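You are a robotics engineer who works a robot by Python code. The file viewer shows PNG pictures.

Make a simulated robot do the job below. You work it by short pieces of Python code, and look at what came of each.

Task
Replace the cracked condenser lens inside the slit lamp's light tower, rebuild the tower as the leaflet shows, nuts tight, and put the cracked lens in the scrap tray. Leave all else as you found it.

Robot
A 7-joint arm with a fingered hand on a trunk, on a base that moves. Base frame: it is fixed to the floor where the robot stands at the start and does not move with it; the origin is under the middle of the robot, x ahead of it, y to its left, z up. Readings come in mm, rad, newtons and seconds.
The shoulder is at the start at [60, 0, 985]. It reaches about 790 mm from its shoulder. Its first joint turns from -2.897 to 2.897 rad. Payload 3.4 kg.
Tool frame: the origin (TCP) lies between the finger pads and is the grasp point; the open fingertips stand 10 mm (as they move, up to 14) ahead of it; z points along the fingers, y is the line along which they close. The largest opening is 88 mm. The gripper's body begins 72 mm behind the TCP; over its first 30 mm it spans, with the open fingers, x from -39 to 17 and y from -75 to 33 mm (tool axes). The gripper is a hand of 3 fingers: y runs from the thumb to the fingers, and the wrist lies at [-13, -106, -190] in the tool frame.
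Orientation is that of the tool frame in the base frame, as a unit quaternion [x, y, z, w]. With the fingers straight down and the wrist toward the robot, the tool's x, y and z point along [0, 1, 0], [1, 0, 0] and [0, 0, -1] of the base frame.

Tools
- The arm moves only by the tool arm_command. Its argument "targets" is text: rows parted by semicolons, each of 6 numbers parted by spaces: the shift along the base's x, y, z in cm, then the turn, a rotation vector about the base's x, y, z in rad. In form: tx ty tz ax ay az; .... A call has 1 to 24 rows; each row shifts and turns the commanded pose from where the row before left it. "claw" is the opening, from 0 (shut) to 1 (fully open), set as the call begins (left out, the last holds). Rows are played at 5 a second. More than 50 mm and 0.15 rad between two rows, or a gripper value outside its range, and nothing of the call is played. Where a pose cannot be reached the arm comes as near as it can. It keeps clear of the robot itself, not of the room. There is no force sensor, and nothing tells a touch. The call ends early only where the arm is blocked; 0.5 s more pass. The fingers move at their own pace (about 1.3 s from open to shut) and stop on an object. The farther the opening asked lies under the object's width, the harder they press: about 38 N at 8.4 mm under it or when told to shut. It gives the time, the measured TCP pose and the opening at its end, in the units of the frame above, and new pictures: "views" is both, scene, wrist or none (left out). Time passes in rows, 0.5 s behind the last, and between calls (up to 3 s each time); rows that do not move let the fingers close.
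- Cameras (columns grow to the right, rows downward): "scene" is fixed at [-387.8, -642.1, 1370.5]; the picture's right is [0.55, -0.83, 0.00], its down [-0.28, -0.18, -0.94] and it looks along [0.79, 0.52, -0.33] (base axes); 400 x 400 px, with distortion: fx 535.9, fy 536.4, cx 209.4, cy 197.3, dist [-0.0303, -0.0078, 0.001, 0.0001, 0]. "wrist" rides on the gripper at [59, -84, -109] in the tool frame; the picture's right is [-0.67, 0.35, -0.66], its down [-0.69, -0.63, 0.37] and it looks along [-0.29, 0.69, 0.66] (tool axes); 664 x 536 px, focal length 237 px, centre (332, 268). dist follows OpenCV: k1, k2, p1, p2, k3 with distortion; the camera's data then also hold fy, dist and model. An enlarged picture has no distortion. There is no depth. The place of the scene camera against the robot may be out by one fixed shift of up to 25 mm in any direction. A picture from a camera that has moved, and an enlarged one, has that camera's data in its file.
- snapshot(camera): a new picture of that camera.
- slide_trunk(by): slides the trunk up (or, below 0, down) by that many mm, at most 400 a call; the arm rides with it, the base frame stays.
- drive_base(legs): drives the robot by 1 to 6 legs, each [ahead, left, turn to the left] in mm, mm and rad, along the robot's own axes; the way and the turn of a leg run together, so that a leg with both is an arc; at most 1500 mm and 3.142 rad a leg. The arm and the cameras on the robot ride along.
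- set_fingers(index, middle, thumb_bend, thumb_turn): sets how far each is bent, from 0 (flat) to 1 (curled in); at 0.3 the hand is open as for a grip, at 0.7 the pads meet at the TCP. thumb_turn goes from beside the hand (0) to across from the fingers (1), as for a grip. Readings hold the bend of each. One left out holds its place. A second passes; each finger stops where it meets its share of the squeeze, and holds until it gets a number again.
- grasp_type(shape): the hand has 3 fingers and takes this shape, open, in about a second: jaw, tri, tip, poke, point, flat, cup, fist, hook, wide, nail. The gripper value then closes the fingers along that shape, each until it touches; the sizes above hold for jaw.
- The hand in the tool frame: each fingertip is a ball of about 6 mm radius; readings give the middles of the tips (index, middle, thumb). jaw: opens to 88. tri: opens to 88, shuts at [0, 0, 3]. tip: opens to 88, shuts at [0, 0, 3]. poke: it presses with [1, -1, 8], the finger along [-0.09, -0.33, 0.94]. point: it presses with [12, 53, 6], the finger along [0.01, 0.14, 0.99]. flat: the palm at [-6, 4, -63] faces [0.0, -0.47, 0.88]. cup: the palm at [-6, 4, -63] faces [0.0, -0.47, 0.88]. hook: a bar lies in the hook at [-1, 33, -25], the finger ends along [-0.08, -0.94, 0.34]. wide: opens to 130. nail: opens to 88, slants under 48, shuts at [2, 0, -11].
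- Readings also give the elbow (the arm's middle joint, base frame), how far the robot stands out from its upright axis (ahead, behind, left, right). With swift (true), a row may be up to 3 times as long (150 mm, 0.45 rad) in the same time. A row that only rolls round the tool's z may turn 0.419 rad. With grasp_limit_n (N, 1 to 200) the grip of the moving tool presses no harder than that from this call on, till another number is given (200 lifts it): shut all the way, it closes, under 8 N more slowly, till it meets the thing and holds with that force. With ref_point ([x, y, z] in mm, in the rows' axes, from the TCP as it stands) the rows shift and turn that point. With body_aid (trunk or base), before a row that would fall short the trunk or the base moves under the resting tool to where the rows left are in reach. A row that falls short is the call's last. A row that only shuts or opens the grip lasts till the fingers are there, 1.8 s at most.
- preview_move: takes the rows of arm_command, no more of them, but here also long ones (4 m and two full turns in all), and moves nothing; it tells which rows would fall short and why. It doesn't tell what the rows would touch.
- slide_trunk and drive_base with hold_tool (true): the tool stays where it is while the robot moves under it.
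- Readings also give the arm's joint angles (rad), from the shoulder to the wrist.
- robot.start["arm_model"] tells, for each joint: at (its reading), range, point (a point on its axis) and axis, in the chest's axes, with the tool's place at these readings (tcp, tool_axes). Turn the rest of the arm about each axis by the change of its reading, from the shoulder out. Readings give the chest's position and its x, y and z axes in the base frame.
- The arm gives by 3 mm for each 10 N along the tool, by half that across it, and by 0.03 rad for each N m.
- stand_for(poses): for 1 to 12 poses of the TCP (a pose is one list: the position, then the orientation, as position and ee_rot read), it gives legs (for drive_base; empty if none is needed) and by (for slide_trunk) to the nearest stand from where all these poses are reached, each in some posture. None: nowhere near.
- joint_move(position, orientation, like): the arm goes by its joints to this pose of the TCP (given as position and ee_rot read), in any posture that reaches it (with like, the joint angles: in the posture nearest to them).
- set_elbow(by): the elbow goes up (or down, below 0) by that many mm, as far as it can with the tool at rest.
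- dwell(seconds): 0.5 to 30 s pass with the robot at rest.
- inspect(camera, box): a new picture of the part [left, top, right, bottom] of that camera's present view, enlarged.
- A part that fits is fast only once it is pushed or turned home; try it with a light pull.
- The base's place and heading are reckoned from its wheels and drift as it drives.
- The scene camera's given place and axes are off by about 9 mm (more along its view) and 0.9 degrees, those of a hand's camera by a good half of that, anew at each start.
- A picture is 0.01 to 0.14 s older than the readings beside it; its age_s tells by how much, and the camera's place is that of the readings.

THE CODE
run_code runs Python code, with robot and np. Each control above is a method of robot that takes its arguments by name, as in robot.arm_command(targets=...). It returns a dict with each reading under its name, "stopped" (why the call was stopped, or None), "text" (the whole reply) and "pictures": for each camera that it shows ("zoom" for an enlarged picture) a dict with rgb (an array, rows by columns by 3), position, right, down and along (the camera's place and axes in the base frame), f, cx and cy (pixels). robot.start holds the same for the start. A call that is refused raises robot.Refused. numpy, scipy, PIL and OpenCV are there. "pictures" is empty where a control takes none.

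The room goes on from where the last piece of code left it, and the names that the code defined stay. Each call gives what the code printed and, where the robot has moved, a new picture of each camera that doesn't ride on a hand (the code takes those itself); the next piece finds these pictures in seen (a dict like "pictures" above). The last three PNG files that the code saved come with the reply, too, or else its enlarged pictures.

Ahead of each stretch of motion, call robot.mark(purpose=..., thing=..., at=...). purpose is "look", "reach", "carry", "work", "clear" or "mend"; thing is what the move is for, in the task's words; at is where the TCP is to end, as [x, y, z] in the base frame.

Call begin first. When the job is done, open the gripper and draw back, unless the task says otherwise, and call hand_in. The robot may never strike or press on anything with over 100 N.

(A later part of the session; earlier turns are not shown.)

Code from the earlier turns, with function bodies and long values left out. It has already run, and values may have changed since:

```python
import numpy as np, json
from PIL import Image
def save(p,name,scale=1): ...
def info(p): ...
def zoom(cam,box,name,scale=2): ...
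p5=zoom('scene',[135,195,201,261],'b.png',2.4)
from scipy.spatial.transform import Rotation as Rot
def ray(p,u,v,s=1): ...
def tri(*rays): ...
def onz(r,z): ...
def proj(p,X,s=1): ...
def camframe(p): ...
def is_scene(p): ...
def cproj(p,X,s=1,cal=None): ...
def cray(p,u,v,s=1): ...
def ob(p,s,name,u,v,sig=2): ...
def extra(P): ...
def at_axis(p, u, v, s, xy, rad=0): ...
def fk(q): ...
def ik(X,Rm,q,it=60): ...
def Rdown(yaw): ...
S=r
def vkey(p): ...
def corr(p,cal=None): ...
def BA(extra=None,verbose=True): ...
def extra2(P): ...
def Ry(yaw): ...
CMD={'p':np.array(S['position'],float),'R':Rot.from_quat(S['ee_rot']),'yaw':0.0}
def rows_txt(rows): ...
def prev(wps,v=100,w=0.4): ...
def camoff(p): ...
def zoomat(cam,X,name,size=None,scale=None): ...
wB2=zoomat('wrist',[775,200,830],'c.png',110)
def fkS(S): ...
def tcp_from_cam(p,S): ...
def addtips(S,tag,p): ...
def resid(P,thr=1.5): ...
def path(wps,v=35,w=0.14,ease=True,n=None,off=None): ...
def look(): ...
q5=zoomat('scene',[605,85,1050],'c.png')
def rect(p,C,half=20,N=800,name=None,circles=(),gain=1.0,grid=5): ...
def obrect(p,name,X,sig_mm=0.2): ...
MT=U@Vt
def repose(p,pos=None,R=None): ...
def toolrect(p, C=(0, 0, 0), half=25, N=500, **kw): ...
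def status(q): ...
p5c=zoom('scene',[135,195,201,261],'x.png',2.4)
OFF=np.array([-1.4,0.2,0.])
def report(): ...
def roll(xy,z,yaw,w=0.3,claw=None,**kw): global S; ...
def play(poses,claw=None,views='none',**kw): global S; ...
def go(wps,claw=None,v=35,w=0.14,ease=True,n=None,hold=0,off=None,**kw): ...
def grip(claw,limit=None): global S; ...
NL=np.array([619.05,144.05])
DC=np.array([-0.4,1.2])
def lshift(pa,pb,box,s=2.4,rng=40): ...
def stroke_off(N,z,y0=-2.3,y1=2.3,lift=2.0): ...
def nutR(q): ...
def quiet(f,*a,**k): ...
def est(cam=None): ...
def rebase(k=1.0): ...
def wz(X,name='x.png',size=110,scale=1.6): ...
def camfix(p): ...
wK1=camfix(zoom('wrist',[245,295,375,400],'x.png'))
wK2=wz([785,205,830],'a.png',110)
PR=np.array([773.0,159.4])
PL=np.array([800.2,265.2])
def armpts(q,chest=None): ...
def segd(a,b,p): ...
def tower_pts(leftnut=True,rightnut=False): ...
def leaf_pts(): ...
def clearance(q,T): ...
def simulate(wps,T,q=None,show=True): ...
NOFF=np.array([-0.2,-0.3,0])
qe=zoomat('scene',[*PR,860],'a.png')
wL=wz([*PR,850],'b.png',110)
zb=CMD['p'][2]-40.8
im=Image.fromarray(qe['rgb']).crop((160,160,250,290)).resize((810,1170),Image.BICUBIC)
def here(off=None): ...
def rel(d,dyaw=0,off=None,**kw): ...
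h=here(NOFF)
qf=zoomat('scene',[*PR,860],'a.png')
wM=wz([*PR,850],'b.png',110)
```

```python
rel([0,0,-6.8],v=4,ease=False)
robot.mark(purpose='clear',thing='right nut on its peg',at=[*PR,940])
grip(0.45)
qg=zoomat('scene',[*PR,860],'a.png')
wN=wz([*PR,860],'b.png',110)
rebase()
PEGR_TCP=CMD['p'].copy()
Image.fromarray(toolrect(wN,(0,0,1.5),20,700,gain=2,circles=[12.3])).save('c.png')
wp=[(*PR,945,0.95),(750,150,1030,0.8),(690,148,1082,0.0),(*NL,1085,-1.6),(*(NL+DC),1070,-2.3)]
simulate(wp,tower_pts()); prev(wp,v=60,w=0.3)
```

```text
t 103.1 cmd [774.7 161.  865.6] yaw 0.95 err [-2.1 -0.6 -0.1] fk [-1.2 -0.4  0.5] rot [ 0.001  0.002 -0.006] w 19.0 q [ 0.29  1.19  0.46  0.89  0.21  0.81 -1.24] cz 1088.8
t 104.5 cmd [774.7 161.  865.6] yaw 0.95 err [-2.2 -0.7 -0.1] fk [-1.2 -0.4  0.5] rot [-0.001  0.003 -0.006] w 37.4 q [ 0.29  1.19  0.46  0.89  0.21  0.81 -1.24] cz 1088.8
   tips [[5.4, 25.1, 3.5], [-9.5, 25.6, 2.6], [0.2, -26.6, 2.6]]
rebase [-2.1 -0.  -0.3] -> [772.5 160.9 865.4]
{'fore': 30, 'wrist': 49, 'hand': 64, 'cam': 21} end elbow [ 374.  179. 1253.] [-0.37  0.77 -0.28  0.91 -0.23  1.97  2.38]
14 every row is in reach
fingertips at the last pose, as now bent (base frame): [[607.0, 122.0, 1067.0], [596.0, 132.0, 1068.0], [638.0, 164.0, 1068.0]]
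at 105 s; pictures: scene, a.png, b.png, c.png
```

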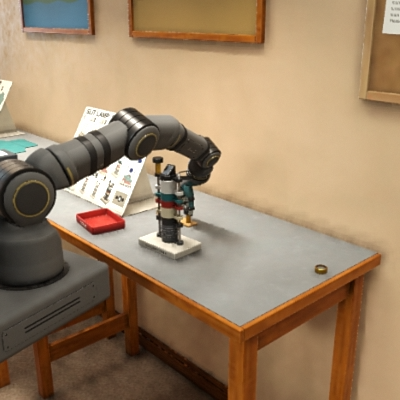

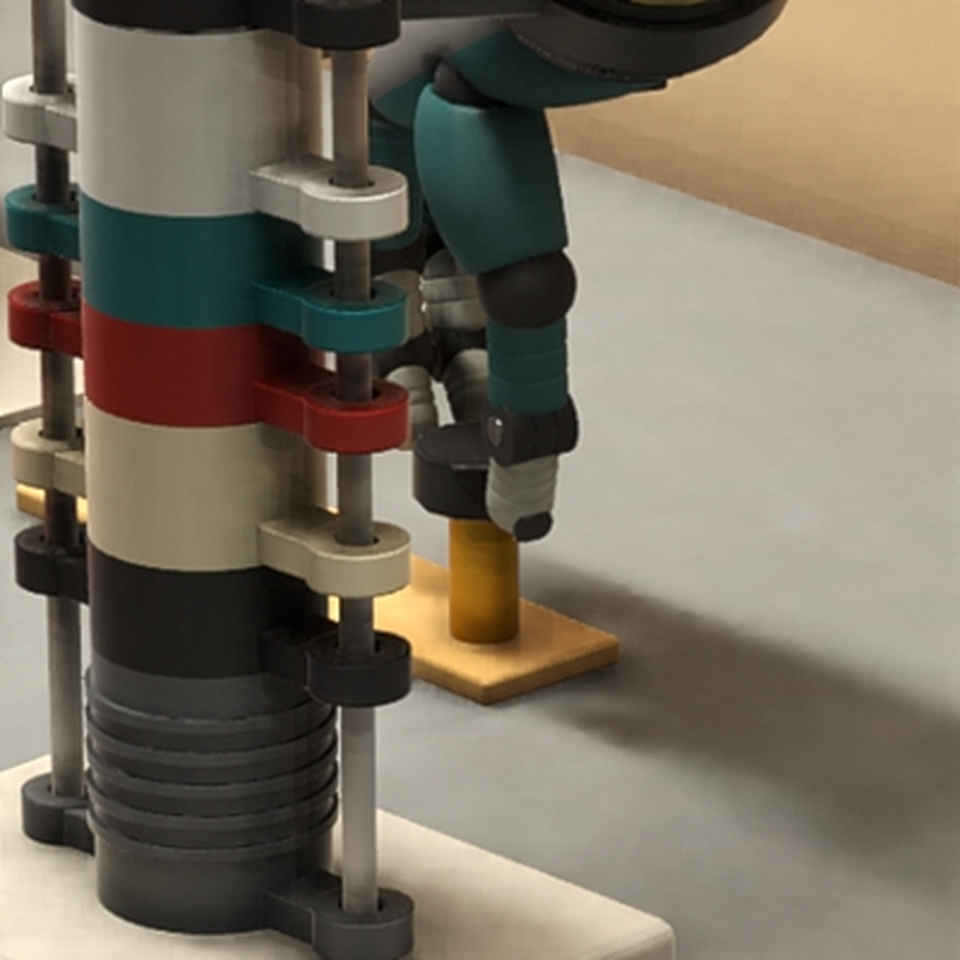

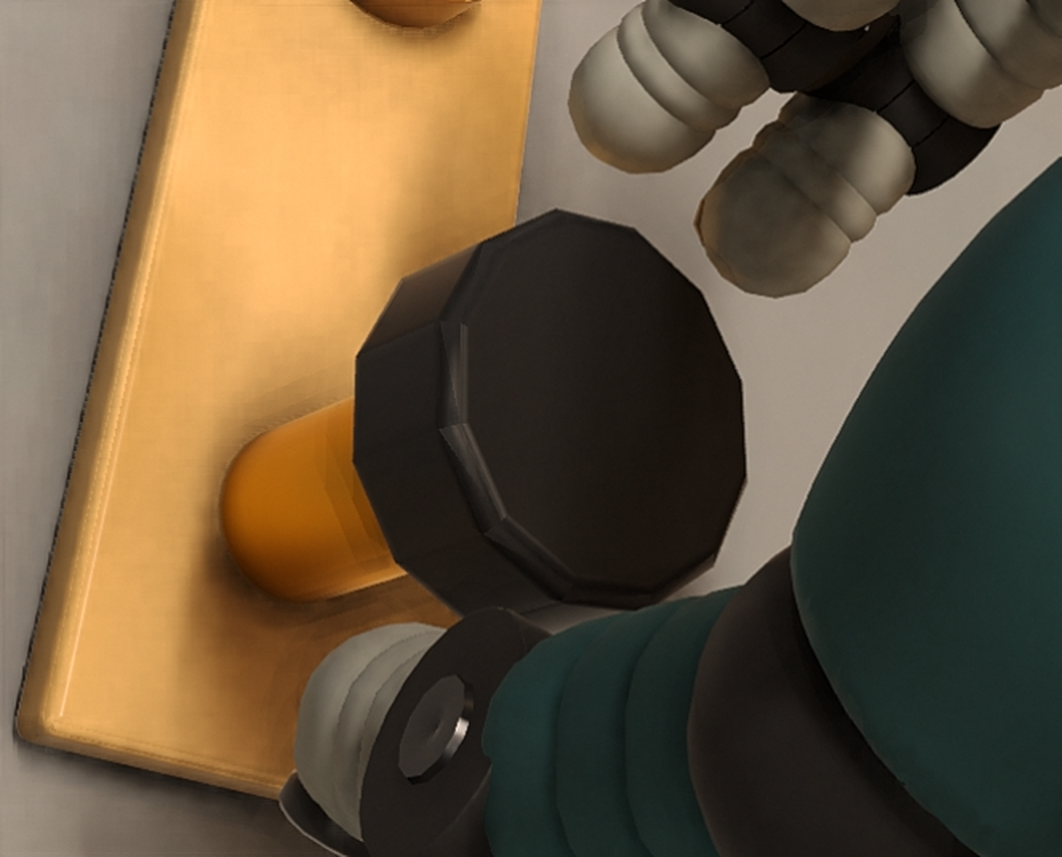

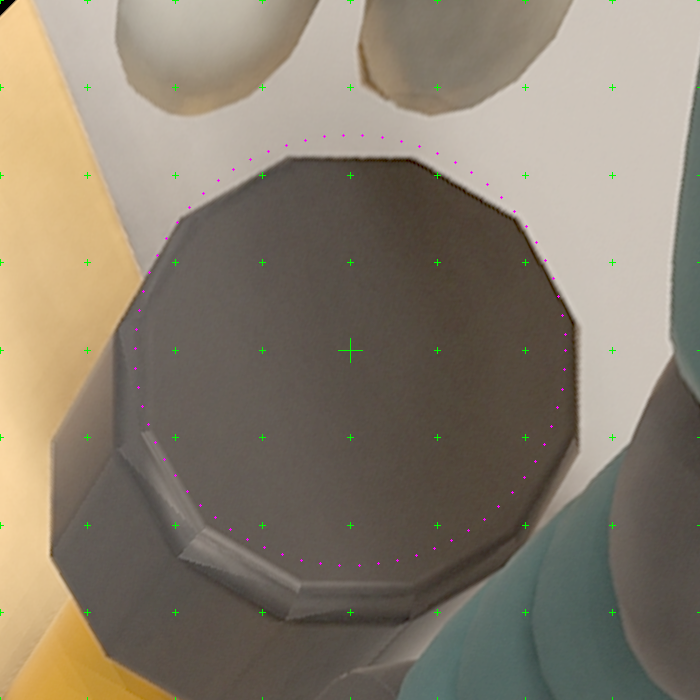

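```python
Image.fromarray(np.vstack([np.hstack([toolrect(p,(0,0,0),20,480,gain=2,circles=[13.3]) for p in (wK1,wL)]),np.hstack([toolrect(p,(0,0,0),20,480,gain=2,circles=[13.3]) for p in (wM,wN)])])).save('a.png')
print(at_axis(qg,484,441,2.4,PR),at_axis(qg,485,643,2.4,PR,6.75))
print(wK1['f'],wL['f'],wM['f'],wN['f'])
```

```text
(array([772.6, 160. , 868.4]), 0.7) (array([767. , 156.2, 828.8]), 0.8)
1208.5 1425.8 1425.8 1425.8
at 105 s; pictures: a.png
```

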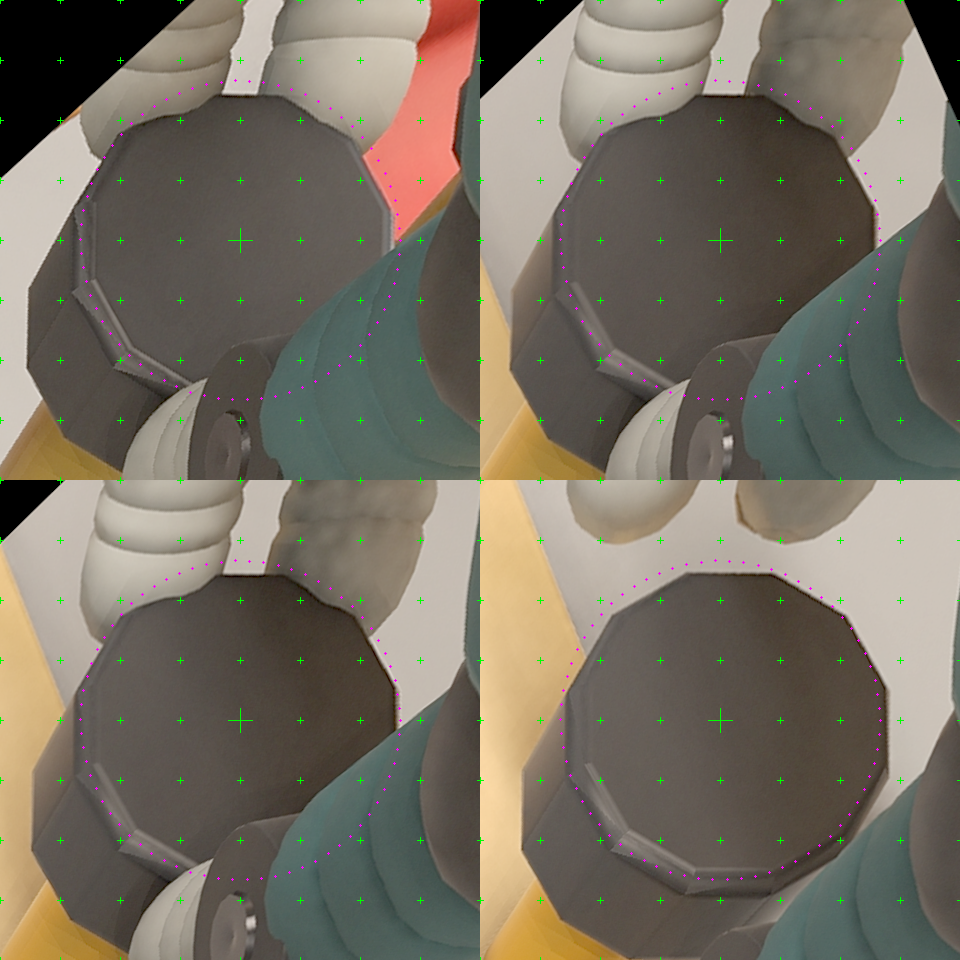

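```python
robot.mark(purpose='reach',thing='left nut',at=[*NL,1051])
go([(*PR,945,0.95),(750,150,1030,0.8),(690,148,1082,0.0),(630,145,1083,-1.5),(*NL,1068,-2.25)],v=32)
rebase()
wO=wz([*NL,1054],'x.png',120)
qh=zoomat('scene',[605,85,1050],'b.png')
rect(wO,[*NL,1053.7],20,700,'a.png',gain=2,circles=[12.3]);
```

```text
t 111.2 cmd [ 620.3  143.3 1068. ] yaw -2.25 err [ 1.5 -0.5  1.7] fk [ 2.6 -0.3  1.8] rot [-0.001  0.003 -0.002] w 37.4 q [-0.39  0.76 -0.3   0.93 -0.25  1.95  2.33] cz 1088.8
rebase [1.6 0.4 1.5] -> [ 621.9  143.7 1069.5]
at 111 s; pictures: scene, x.png, b.png, a.png
```

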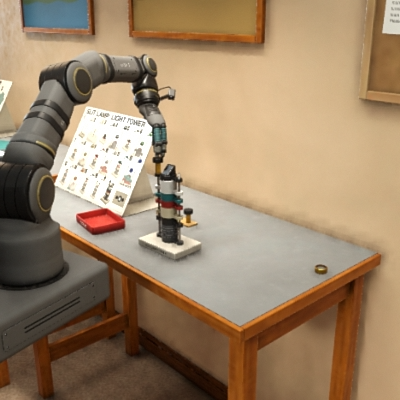

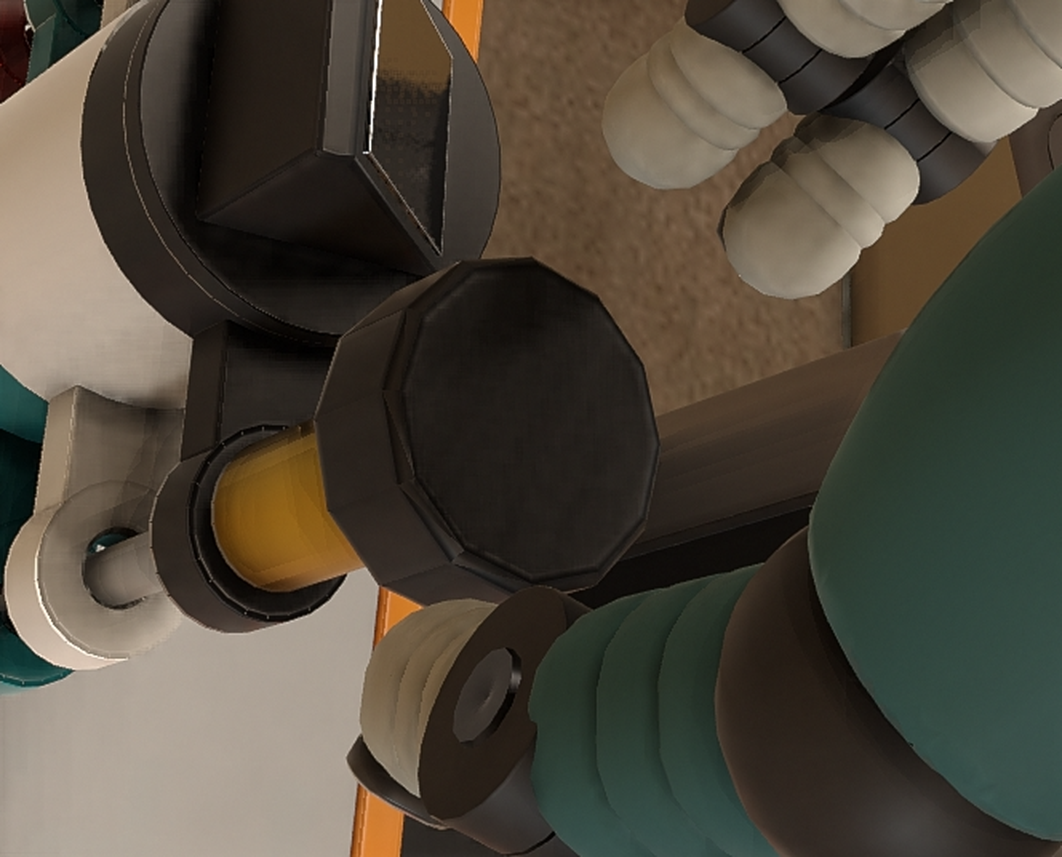

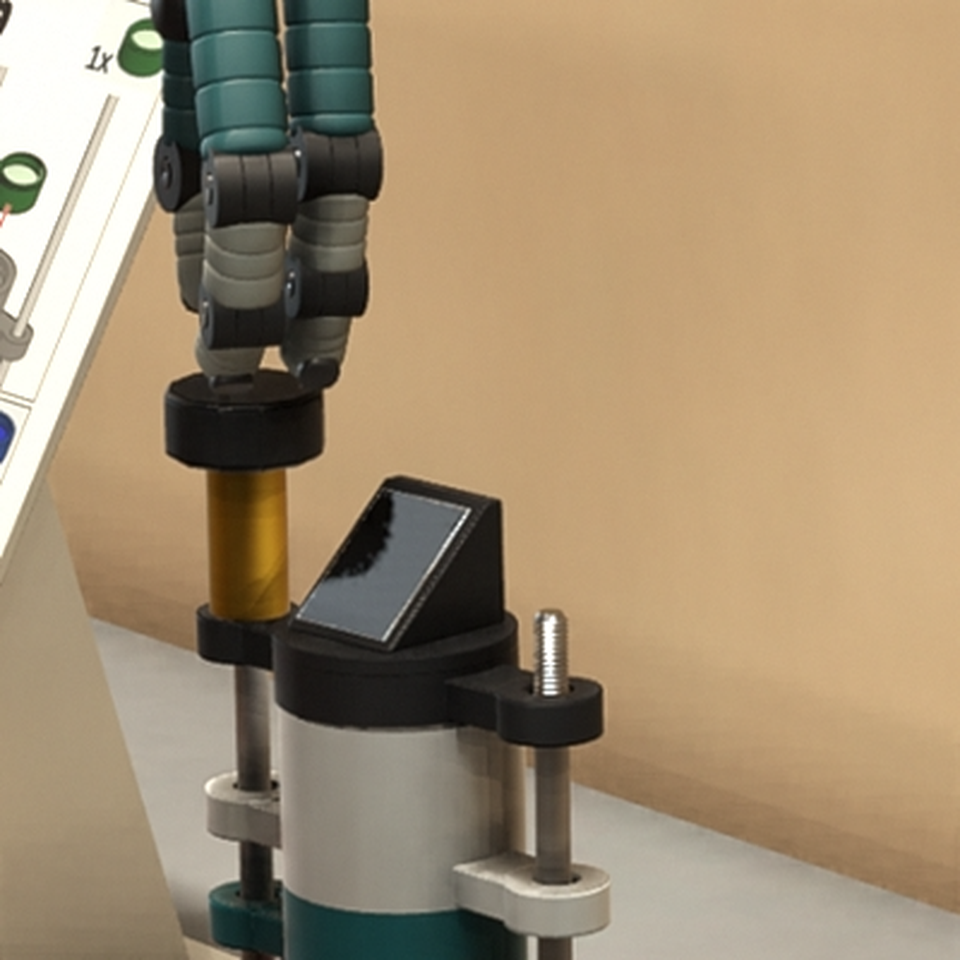

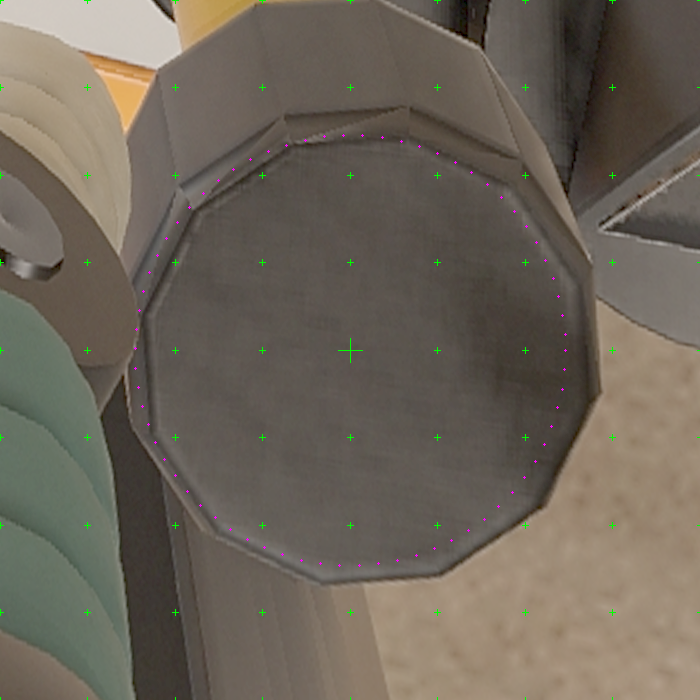

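```python
CL=NL+[-0.4,-0.4]
go([(*CL,1050.8,-2.25)],v=10)
grip(0.0,14)
wP0=wz([*NL,1054],'x.png',120)
robot.mark(purpose='work',thing='unscrew left nut',at=[*NL,1053])
go([(*CL,1051.8,2.25)],w=0.148)
wP1=wz([*NL,1054],'x.png',120)
q=zoomat('scene',[605,85,1050],'b.png'); status(q); print(S['fingertips'])
Image.fromarray(np.hstack([toolrect(wP0,(0,0,2.5),gain=2),toolrect(wP1,(0,0,2.5),gain=2)])).save('a.png')
```

```text
t 112.0 cmd [ 619.9  142.9 1050.8] yaw -2.25 err [-1.5 -0.7  0.1] fk [-0.1 -2.1  0.3] rot [-0.001  0.003  0.   ] w 37.4 q [-0.39  0.74 -0.3   1.01 -0.24  1.88  2.35] cz 1088.8
t 113.4 cmd [ 619.9  142.9 1050.8] yaw -2.25 err [-1.6 -1.  -0.3] fk [-0.3 -1.5 -0.2] rot [-0.001  0.003  0.   ] w 18.5 q [-0.4   0.74 -0.3   1.02 -0.24  1.88  2.36] cz 1088.8
   tips [[5.3, 14.8, 4.1], [-9.6, 13.7, 2.7], [-0.2, -19.2, 3.2]]
t 121.0 cmd [ 617.7  142.6 1051.8] yaw 2.25 err [-0.9  0.5 -1.4] fk [-0.4 -0.8 -1.1] rot [ 0.003 -0.001 -0.004] w 18.8 q [ 0.12  0.76  0.05  0.97  0.44  1.86 -2.29] cz 1088.8
R knob bottom [14.6   4.74  0.48] R ear [3.32 0.89 0.98] white ear [3.7  0.69 0.97] L knob bottom [1.33 0.49 0.99] L white ear [1.42 0.1  0.96]
[[4.1, 15.1, 3.1], [-10.1, 15.2, 3.8], [-0.8, -17.2, 1.8]]
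at 121 s; pictures: scene, x.png, b.png, a.png
```

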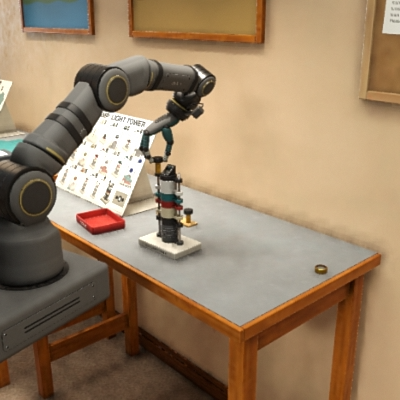

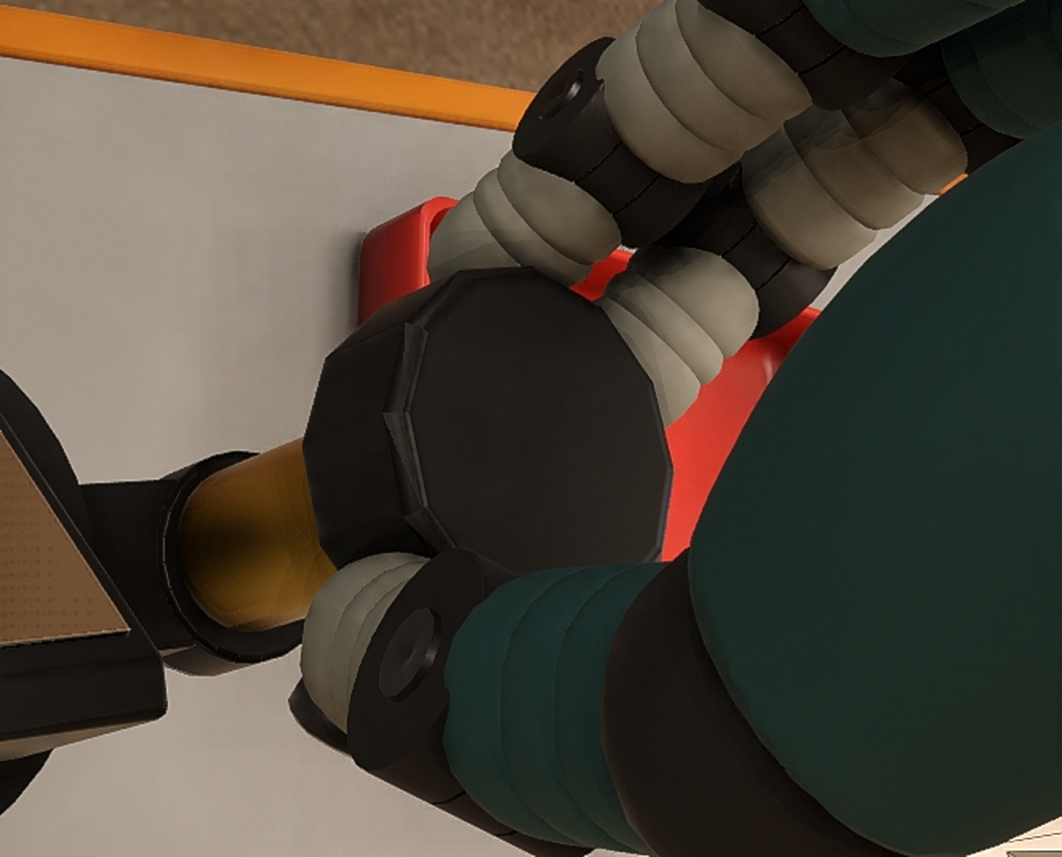

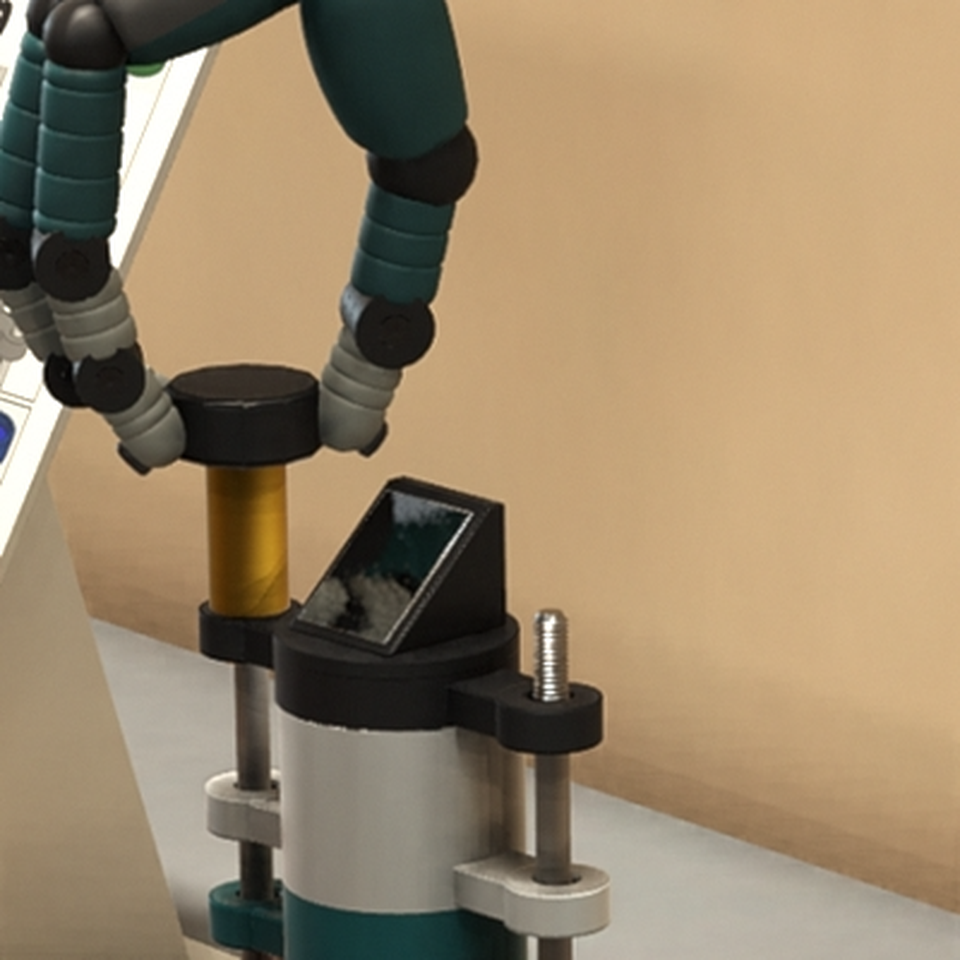

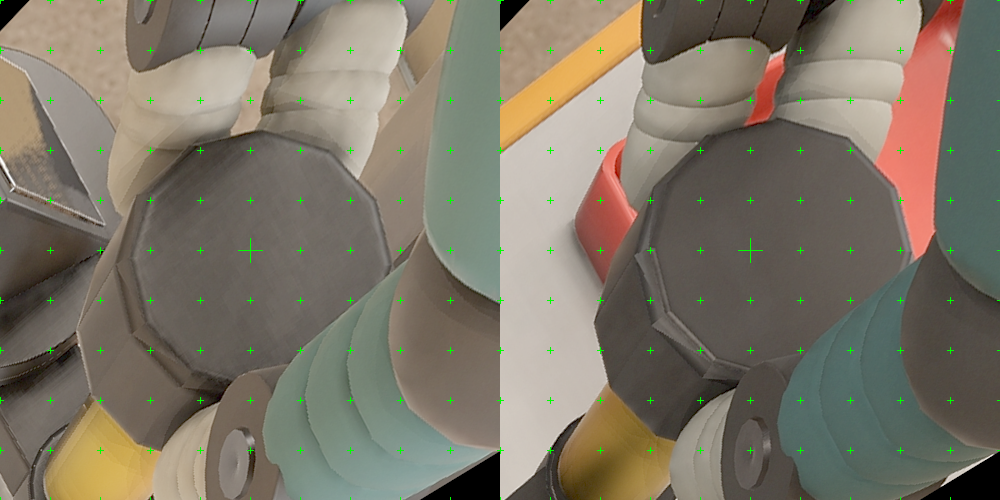

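```python
def nutL(q): return lshift(q5,q,(200,452,280,500))
def stroke(C,z,y0,y1,dz,force=14):
    grip(0.45)
    roll(C,z,y0,w=0.3)
    rebase(0.6)
    # the rest of the offset is taken up while the fingers close
    go([(*C,z,y0)],claw=0.0,n=1,hold=3,grasp_limit_n=force)
    go([(*C,z+dz,y1)],w=0.148)
CL=NL+[0,0.1]
TURN_L=4.5; rise=0.5
for i in range(5):
    quiet(stroke,CL,1051.5+rise,-2.25,2.25,1.0 if i<3 else 2.0)
    TURN_L+=4.5
    q=zoomat('scene',[605,85,1050],'b.png'); k=nutL(q); print('knob',k,'turns',round(TURN_L/6.283,2),'rod tip',lshift(qh,q,(520,600,585,680)))
    d=k[1]-rise; rise=k[1]
    if d>1.1 or d<0.45 or abs(k[0]-1.4)>1: break
wP1=wz([*NL,1054],'a.png',120)
```

```text
t 135.2 cmd [ 618.1  143.1 1053. ] yaw 2.25 err [-1.2 -1.2 -0.4] fk [ 0.2 -0.1 -1.2] rot [ 0.001 -0.002 -0.008] w 21.6 q [ 0.12  0.76  0.05  0.96  0.44  1.86 -2.28] cz 1089.3
knob [1.33 1.28 0.99] turns 1.43 rod tip [ 0.   -0.1   0.91]
t 149.4 cmd [ 618.1  143.1 1053.8] yaw 2.25 err [-1.4 -1.7 -0.4] fk [-0.3 -2.6 -0.6] rot [ 0.003 -0.001 -0.013] w 21.7 q [ 0.11  0.76  0.03  0.95  0.46  1.87 -2.28] cz 1088.1
knob [1.33 1.98 0.98] turns 2.15 rod tip [ 0.   -0.1   0.89]
t 163.2 cmd [ 618.1  143.1 1054.5] yaw 2.25 err [ 0.  -1.4 -1.1] fk [-0.1 -1.3 -1.5] rot [ 0.006 -0.004 -0.017] w 20.6 q [ 0.11  0.76  0.03  0.96  0.46  1.86 -2.28] cz 1088.6
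knob [1.33 2.67 0.98] turns 2.86 rod tip [ 0.   -0.    0.89]
t 177.2 cmd [ 618.1  143.1 1056.2] yaw 2.25 err [-0.8 -2.  -2.1] fk [ 0.1 -0.9 -0.3] rot [ 0.006 -0.004 -0.021] w 19.6 q [ 0.1   0.76  0.    0.96  0.48  1.87 -2.28] cz 1089.5
knob [1.71 3.46 0.98] turns 3.58 rod tip [0.38 0.1  0.85]
t 191.8 cmd [ 618.1  143.1 1057. ] yaw 2.25 err [ 0.3 -0.9  0.6] fk [ 1.5 -1.1  1.4] rot [-0.004 -0.006 -0.021] w 22.0 q [ 0.07  0.76 -0.04  0.95  0.5   1.88 -2.29] cz 1089.1
knob [1.42 6.52 0.93] turns 4.3 rod tip [ 0.  -0.   0.9]
at 192 s; pictures: scene, b.png, a.png
```

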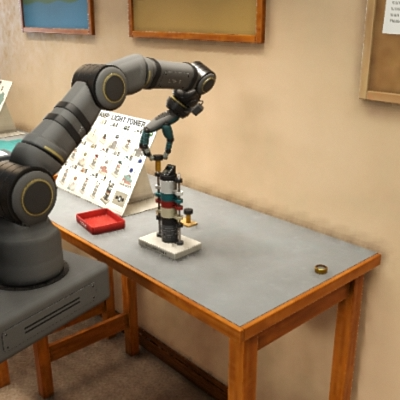

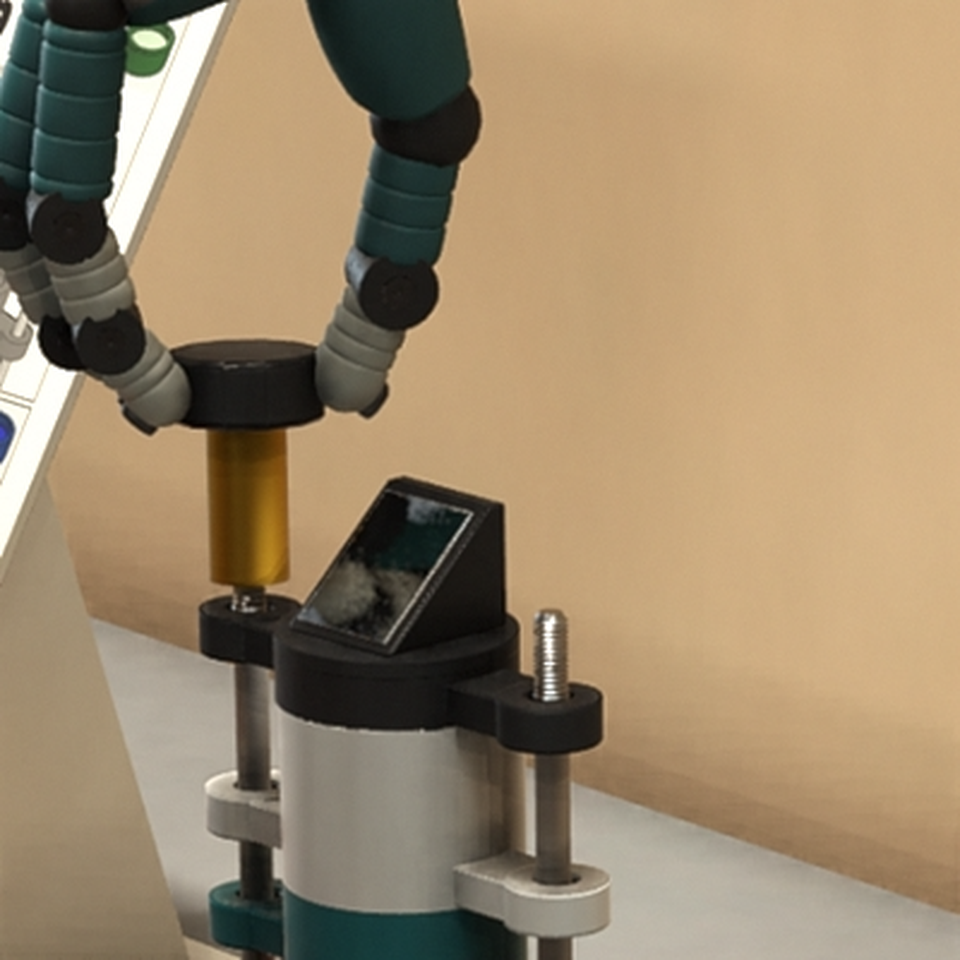

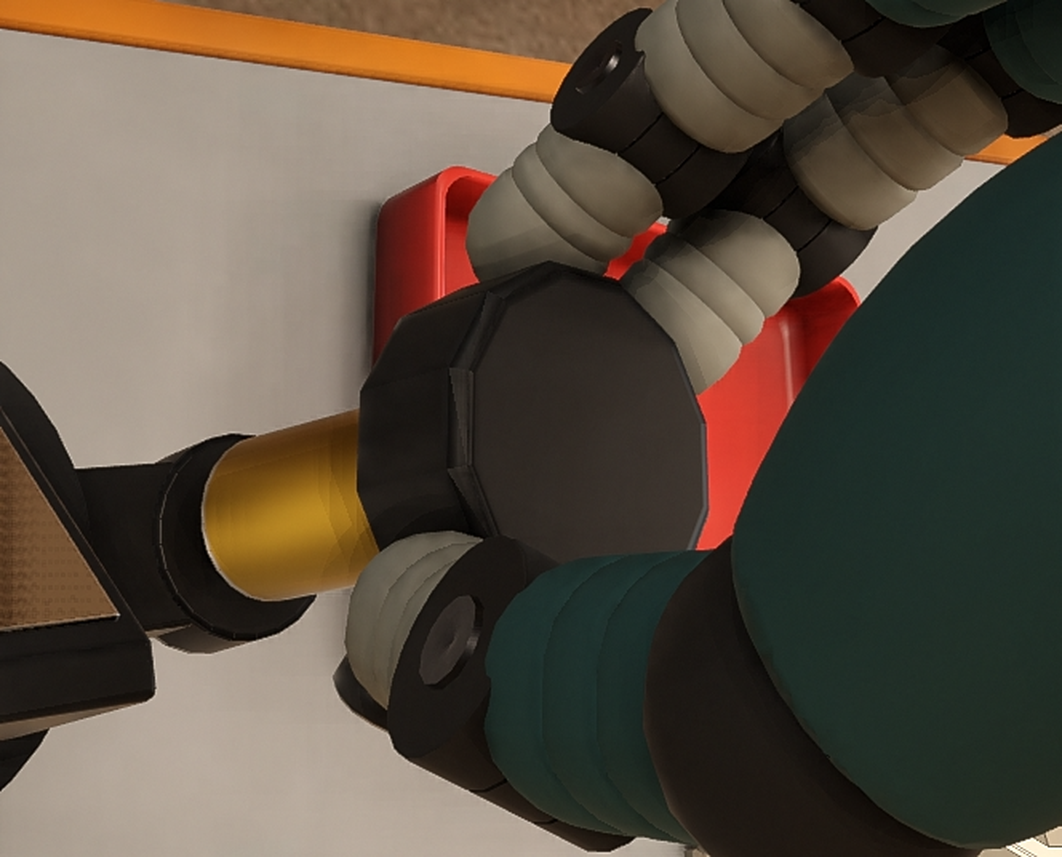

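```python
robot.mark(purpose='carry',thing='left nut to its peg',at=[*PL,866])
def rebase(k=1.0,rot=True):
    cam=robot.snapshot(camera='wrist')['pictures']['wrist']
    d=est(cam)-CMD['p']; CMD['p']=CMD['p']+k*d
    Rc=Rot.from_matrix(camframe(cam)[1].T@MT); Rq=Rot.from_quat(S['ee_rot'])
    Rm=Rot.from_rotvec(0.4*(Rq*Rc.inv()).as_rotvec())*Rc
    dr=(Rm*CMD['R'].inv()).as_rotvec()
    if rot: CMD['R']=Rot.from_rotvec(k*dr)*CMD['R']; CMD['yaw']+=k*dr[2]
    print('rebase',d.round(1),dr.round(3),'->',CMD['p'].round(1)); return cam
CMD['yaw']-=0.021; CMD['R']=Ry(CMD['yaw'])
rel([0,0,17],v=6)
rebase()
qi=zoomat('scene',[605,85,1050],'b.png')
wQ=wz([*NL,1055],'c.png',130)
Image.fromarray(np.hstack([toolrect(wQ,(0,0,3.5),20,gain=2,circles=[12.3]),toolrect(wQ,(0,0,-36),20,gain=2,circles=[6.75])])).save('a.png')
```

```text
t 193.1 cmd [ 618.1  143.1 1074. ] yaw 2.23 err [ 1.  -1.1  1.2] fk [ 2.4 -0.9  1.1] rot [-0.004 -0.006 -0.003] w 22.3 q [ 0.07  0.76 -0.04  0.89  0.51  1.93 -2.26] cz 1089.1
rebase [ 1.  -0.7  1.2] [-0.002 -0.006 -0.002] -> [ 619.1  142.4 1075.2]
at 193 s; pictures: scene, b.png, c.png, a.png
```

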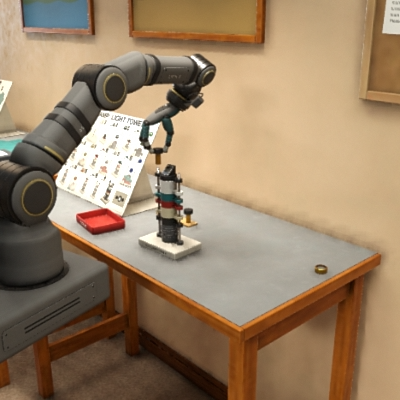

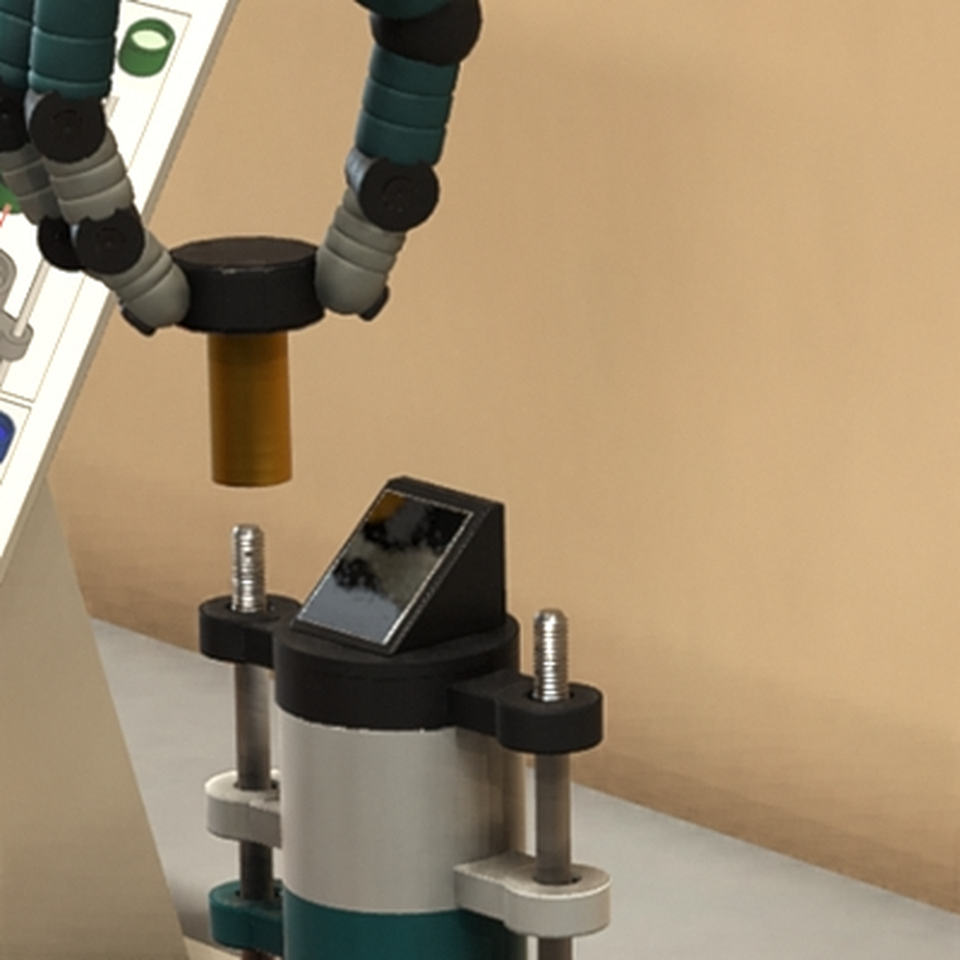

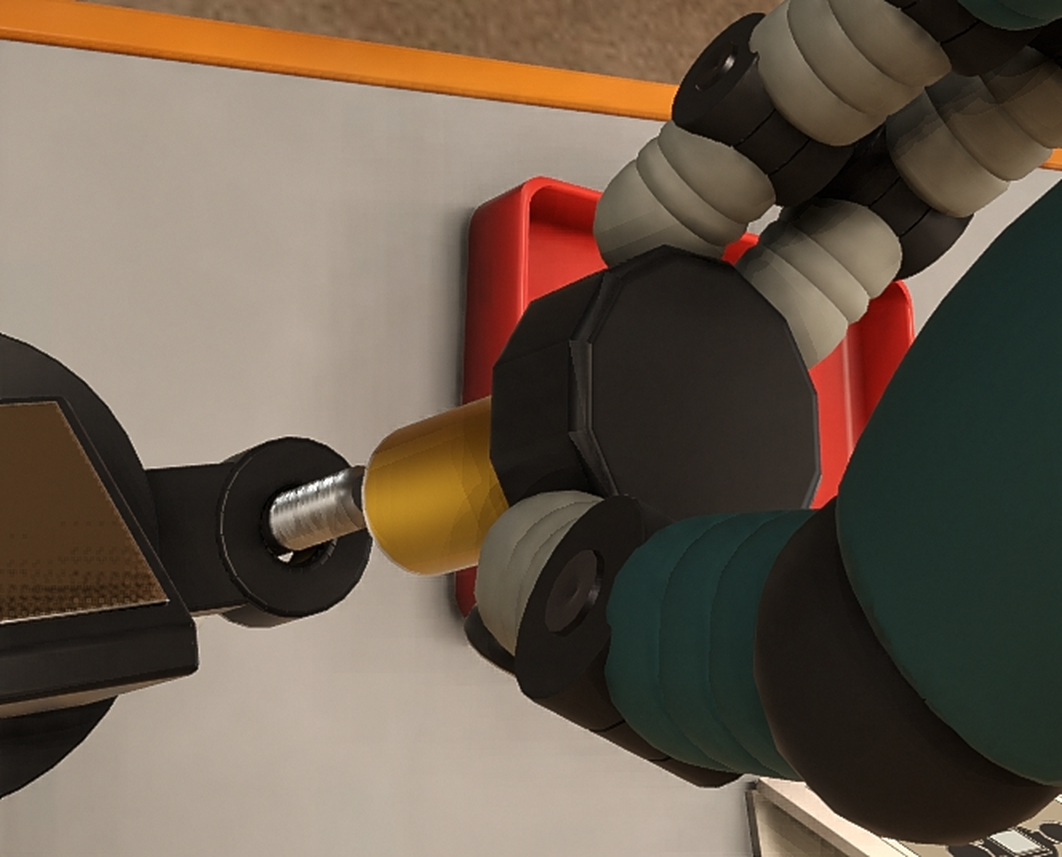

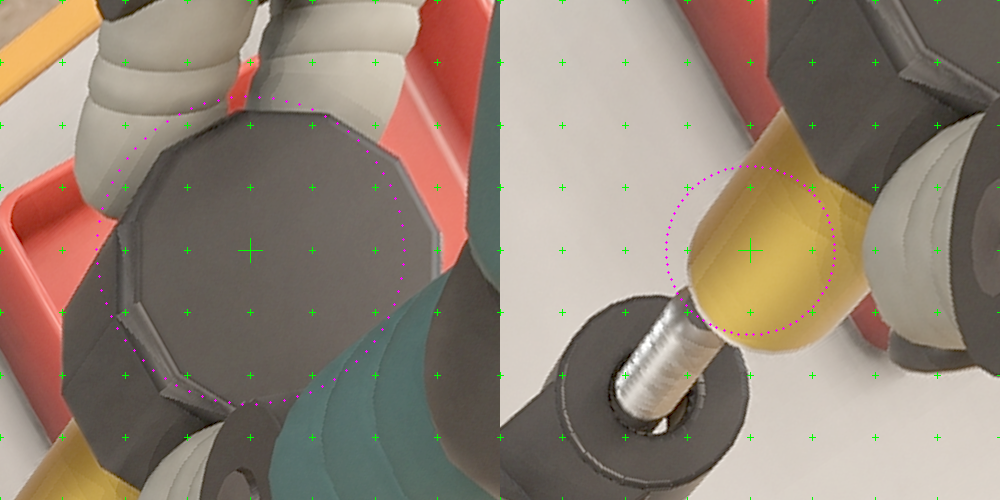

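```python
print(at_axis(qi,245,253,2.4,NL+[1.5,1.2]),at_axis(qi,252,487,2.4,NL+[0.5,0.5],6.75),at_axis(qi,247,528,2.4,NL))
print('left peg in p5',cproj(p5c,[*PL,840],2.4))
NOFF=np.array([-2.3,-0.7,0])
for y in (-0.2,0.0,0.2,0.35):
    wp=[(665,170,1090,1.5),(750,235,1050,y+0.3),(*PL,960,y),(*PL,866,y)]
    print(y,'tower',end=' '); simulate(wp,tower_pts(False)); print('   leaf',end=' '); simulate(wp,leaf_pts())
```

```text
(array([ 620.9,  144.8, 1076.8]), -0.6) (array([ 614.8,  139.7, 1037.7]), -0.9) (array([ 618.9,  144.2, 1028.8]), 0.2)
left peg in p5 [432.12201376 206.28575976]
-0.2 tower {'fore': 88, 'wrist': 92, 'hand': 108, 'cam': 133} end elbow [ 400.  242. 1153.] [-0.62  1.22 -0.68  0.94  0.43  0.55  0.42]
   leaf {'fore': 82, 'wrist': 66, 'hand': 36, 'cam': 21} end elbow [ 400.  242. 1153.] [-0.62  1.22 -0.68  0.94  0.43  0.55  0.42]
0.0 tower {'fore': 71, 'wrist': 75, 'hand': 91, 'cam': 131} end elbow [ 404.  227. 1167.] [-0.54  1.16 -0.55  1.    0.52  0.47  0.06]
   leaf {'fore': 93, 'wrist': 77, 'hand': 46, 'cam': 36} end elbow [ 404.  227. 1167.] [-0.54  1.16 -0.55  1.    0.52  0.47  0.06]
0.2 tower {'fore': 54, 'wrist': 61, 'hand': 77, 'cam': 129} end elbow [ 411.  205. 1174.] [-0.44  1.12 -0.41  1.01  0.63  0.45 -0.31]
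   leaf {'fore': 102, 'wrist': 86, 'hand': 54, 'cam': 50} end elbow [ 411.  205. 1174.] [-0.44  1.12 -0.41  1.01  0.63  0.45 -0.31]
0.35 tower {'fore': 43, 'wrist': 56, 'hand': 72, 'cam': 127} end elbow [ 417.  190. 1173.] [-0.36  1.12 -0.32  0.98  0.7   0.49 -0.57]
   leaf {'fore': 109, 'wrist': 93, 'hand': 59, 'cam': 61} end elbow [ 417.  190. 1173.] [-0.36  1.12 -0.32  0.98  0.7   0.49 -0.57]
at 193 s; pictures: none, as the robot has not moved
```

```python
go([(660,168,1088,1.5),(750,235,1045,0.3),(*PL,950,0.1),(*PL,890,0.1)],v=32,off=NOFF)
rebase()
wR=wz([*PL,845],'b.png',130)
wR2=wz([787,215,828],'c.png',260)
qj=zoomat('scene',[*PL,960],'x.png')
def plate_view(p,C,z,half=25,N=1000):
    return rect(p,[*C,z],half,N,gain=1.2)
Image.fromarray(np.hstack([rect(wR,[*PL,828.7],25,600),rect(wM,[*PR,828.7],25,600)])).save('a.png')
```

```text
t 198.0 cmd [800.7 267.6 890. ] yaw 0.1 err [0.5 2.1 0.9] fk [1.8 0.  0.7] rot [-0.001 -0.001  0.002] w 20.6 q [-0.48  1.09 -0.48  1.    0.53  0.5  -0.1 ] cz 1088.8
rebase [0.6 1.6 0.4] [-0.001 -0.001  0.002] -> [801.3 269.1 890.4]
at 198 s; pictures: scene, c.png, x.png, a.png
```

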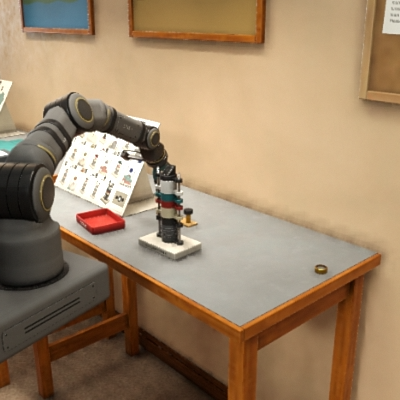

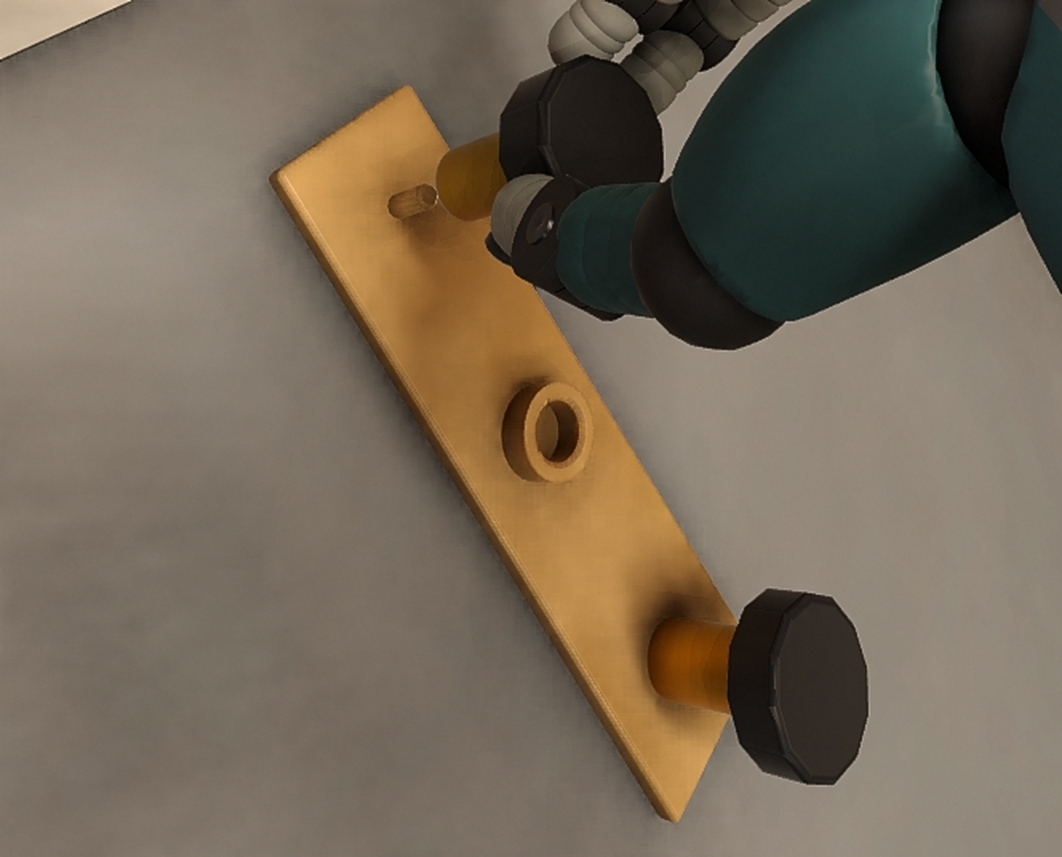

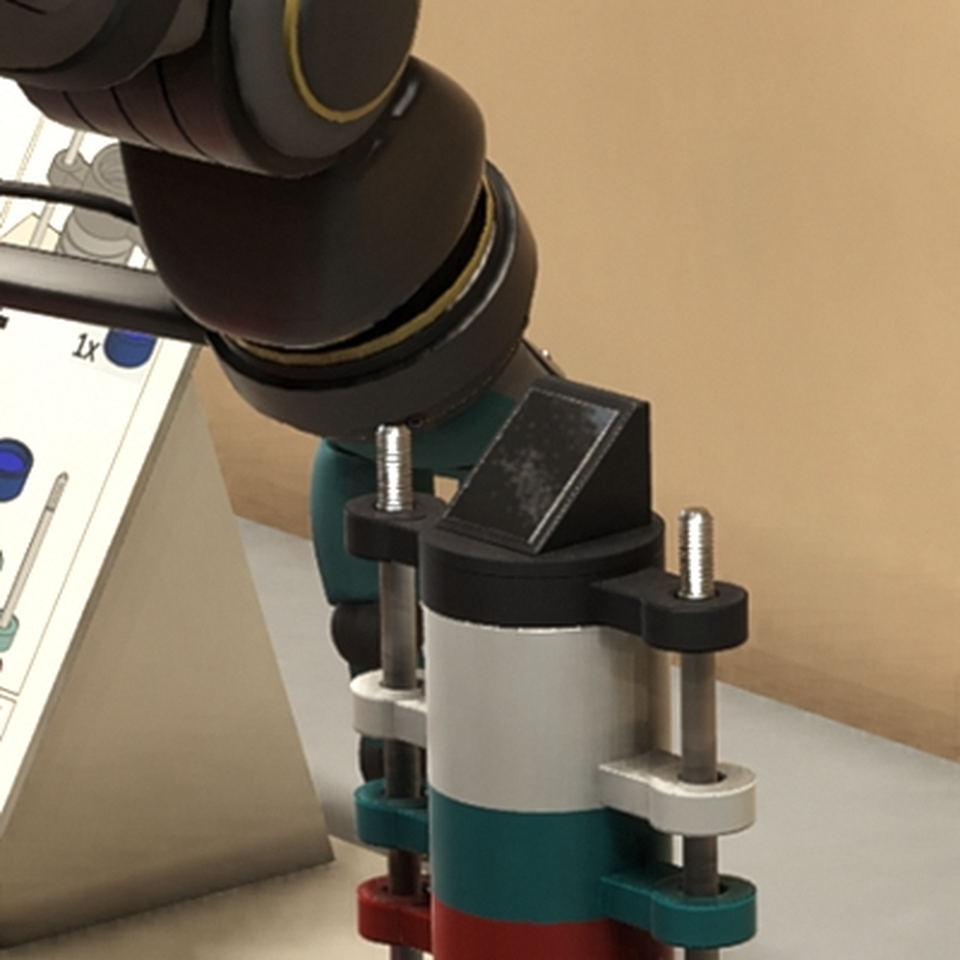

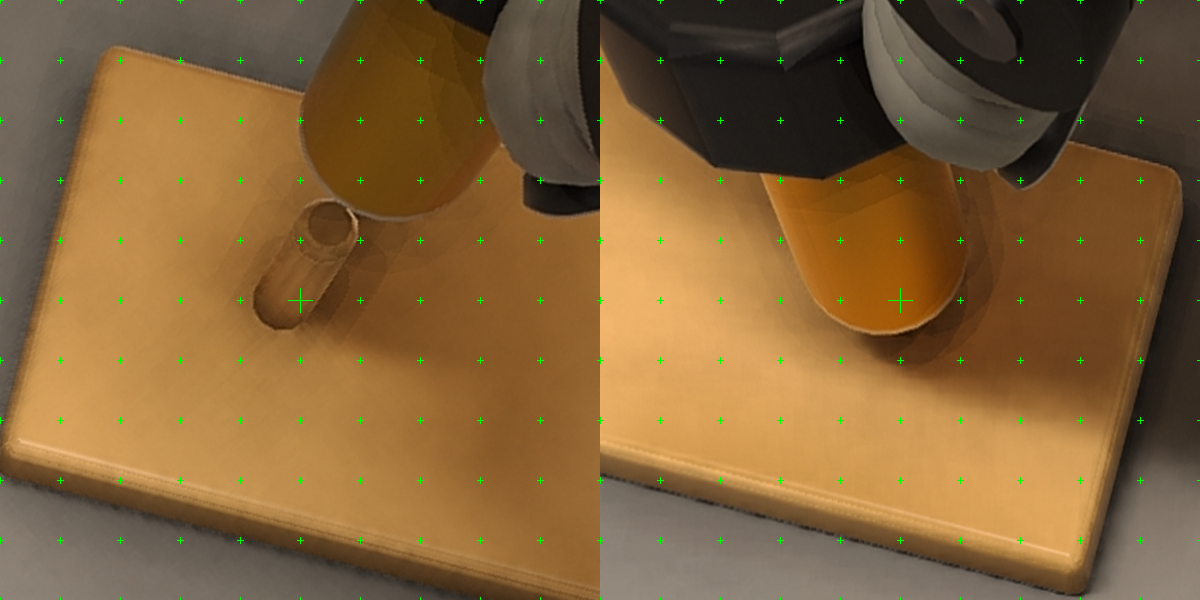

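```python
zb=CMD['p'][2]-37.3
Image.fromarray(np.hstack([rect(wR,[*PL,828.7],10,400,circles=[(PL[0],PL[1]+1.4,2.35)]),rect(wR,[*PL,840.3],10,400,circles=[(PL[0],PL[1]+1.4,1.7)]),rect(wR,[*PL,zb],10,400,circles=[(*here(NOFF)[:2],6.75)])])).save('a.png')
print(here(NOFF))
```

```text
[800.79846464 266.77467606 890.41695559]
at 198 s; pictures: a.png
```

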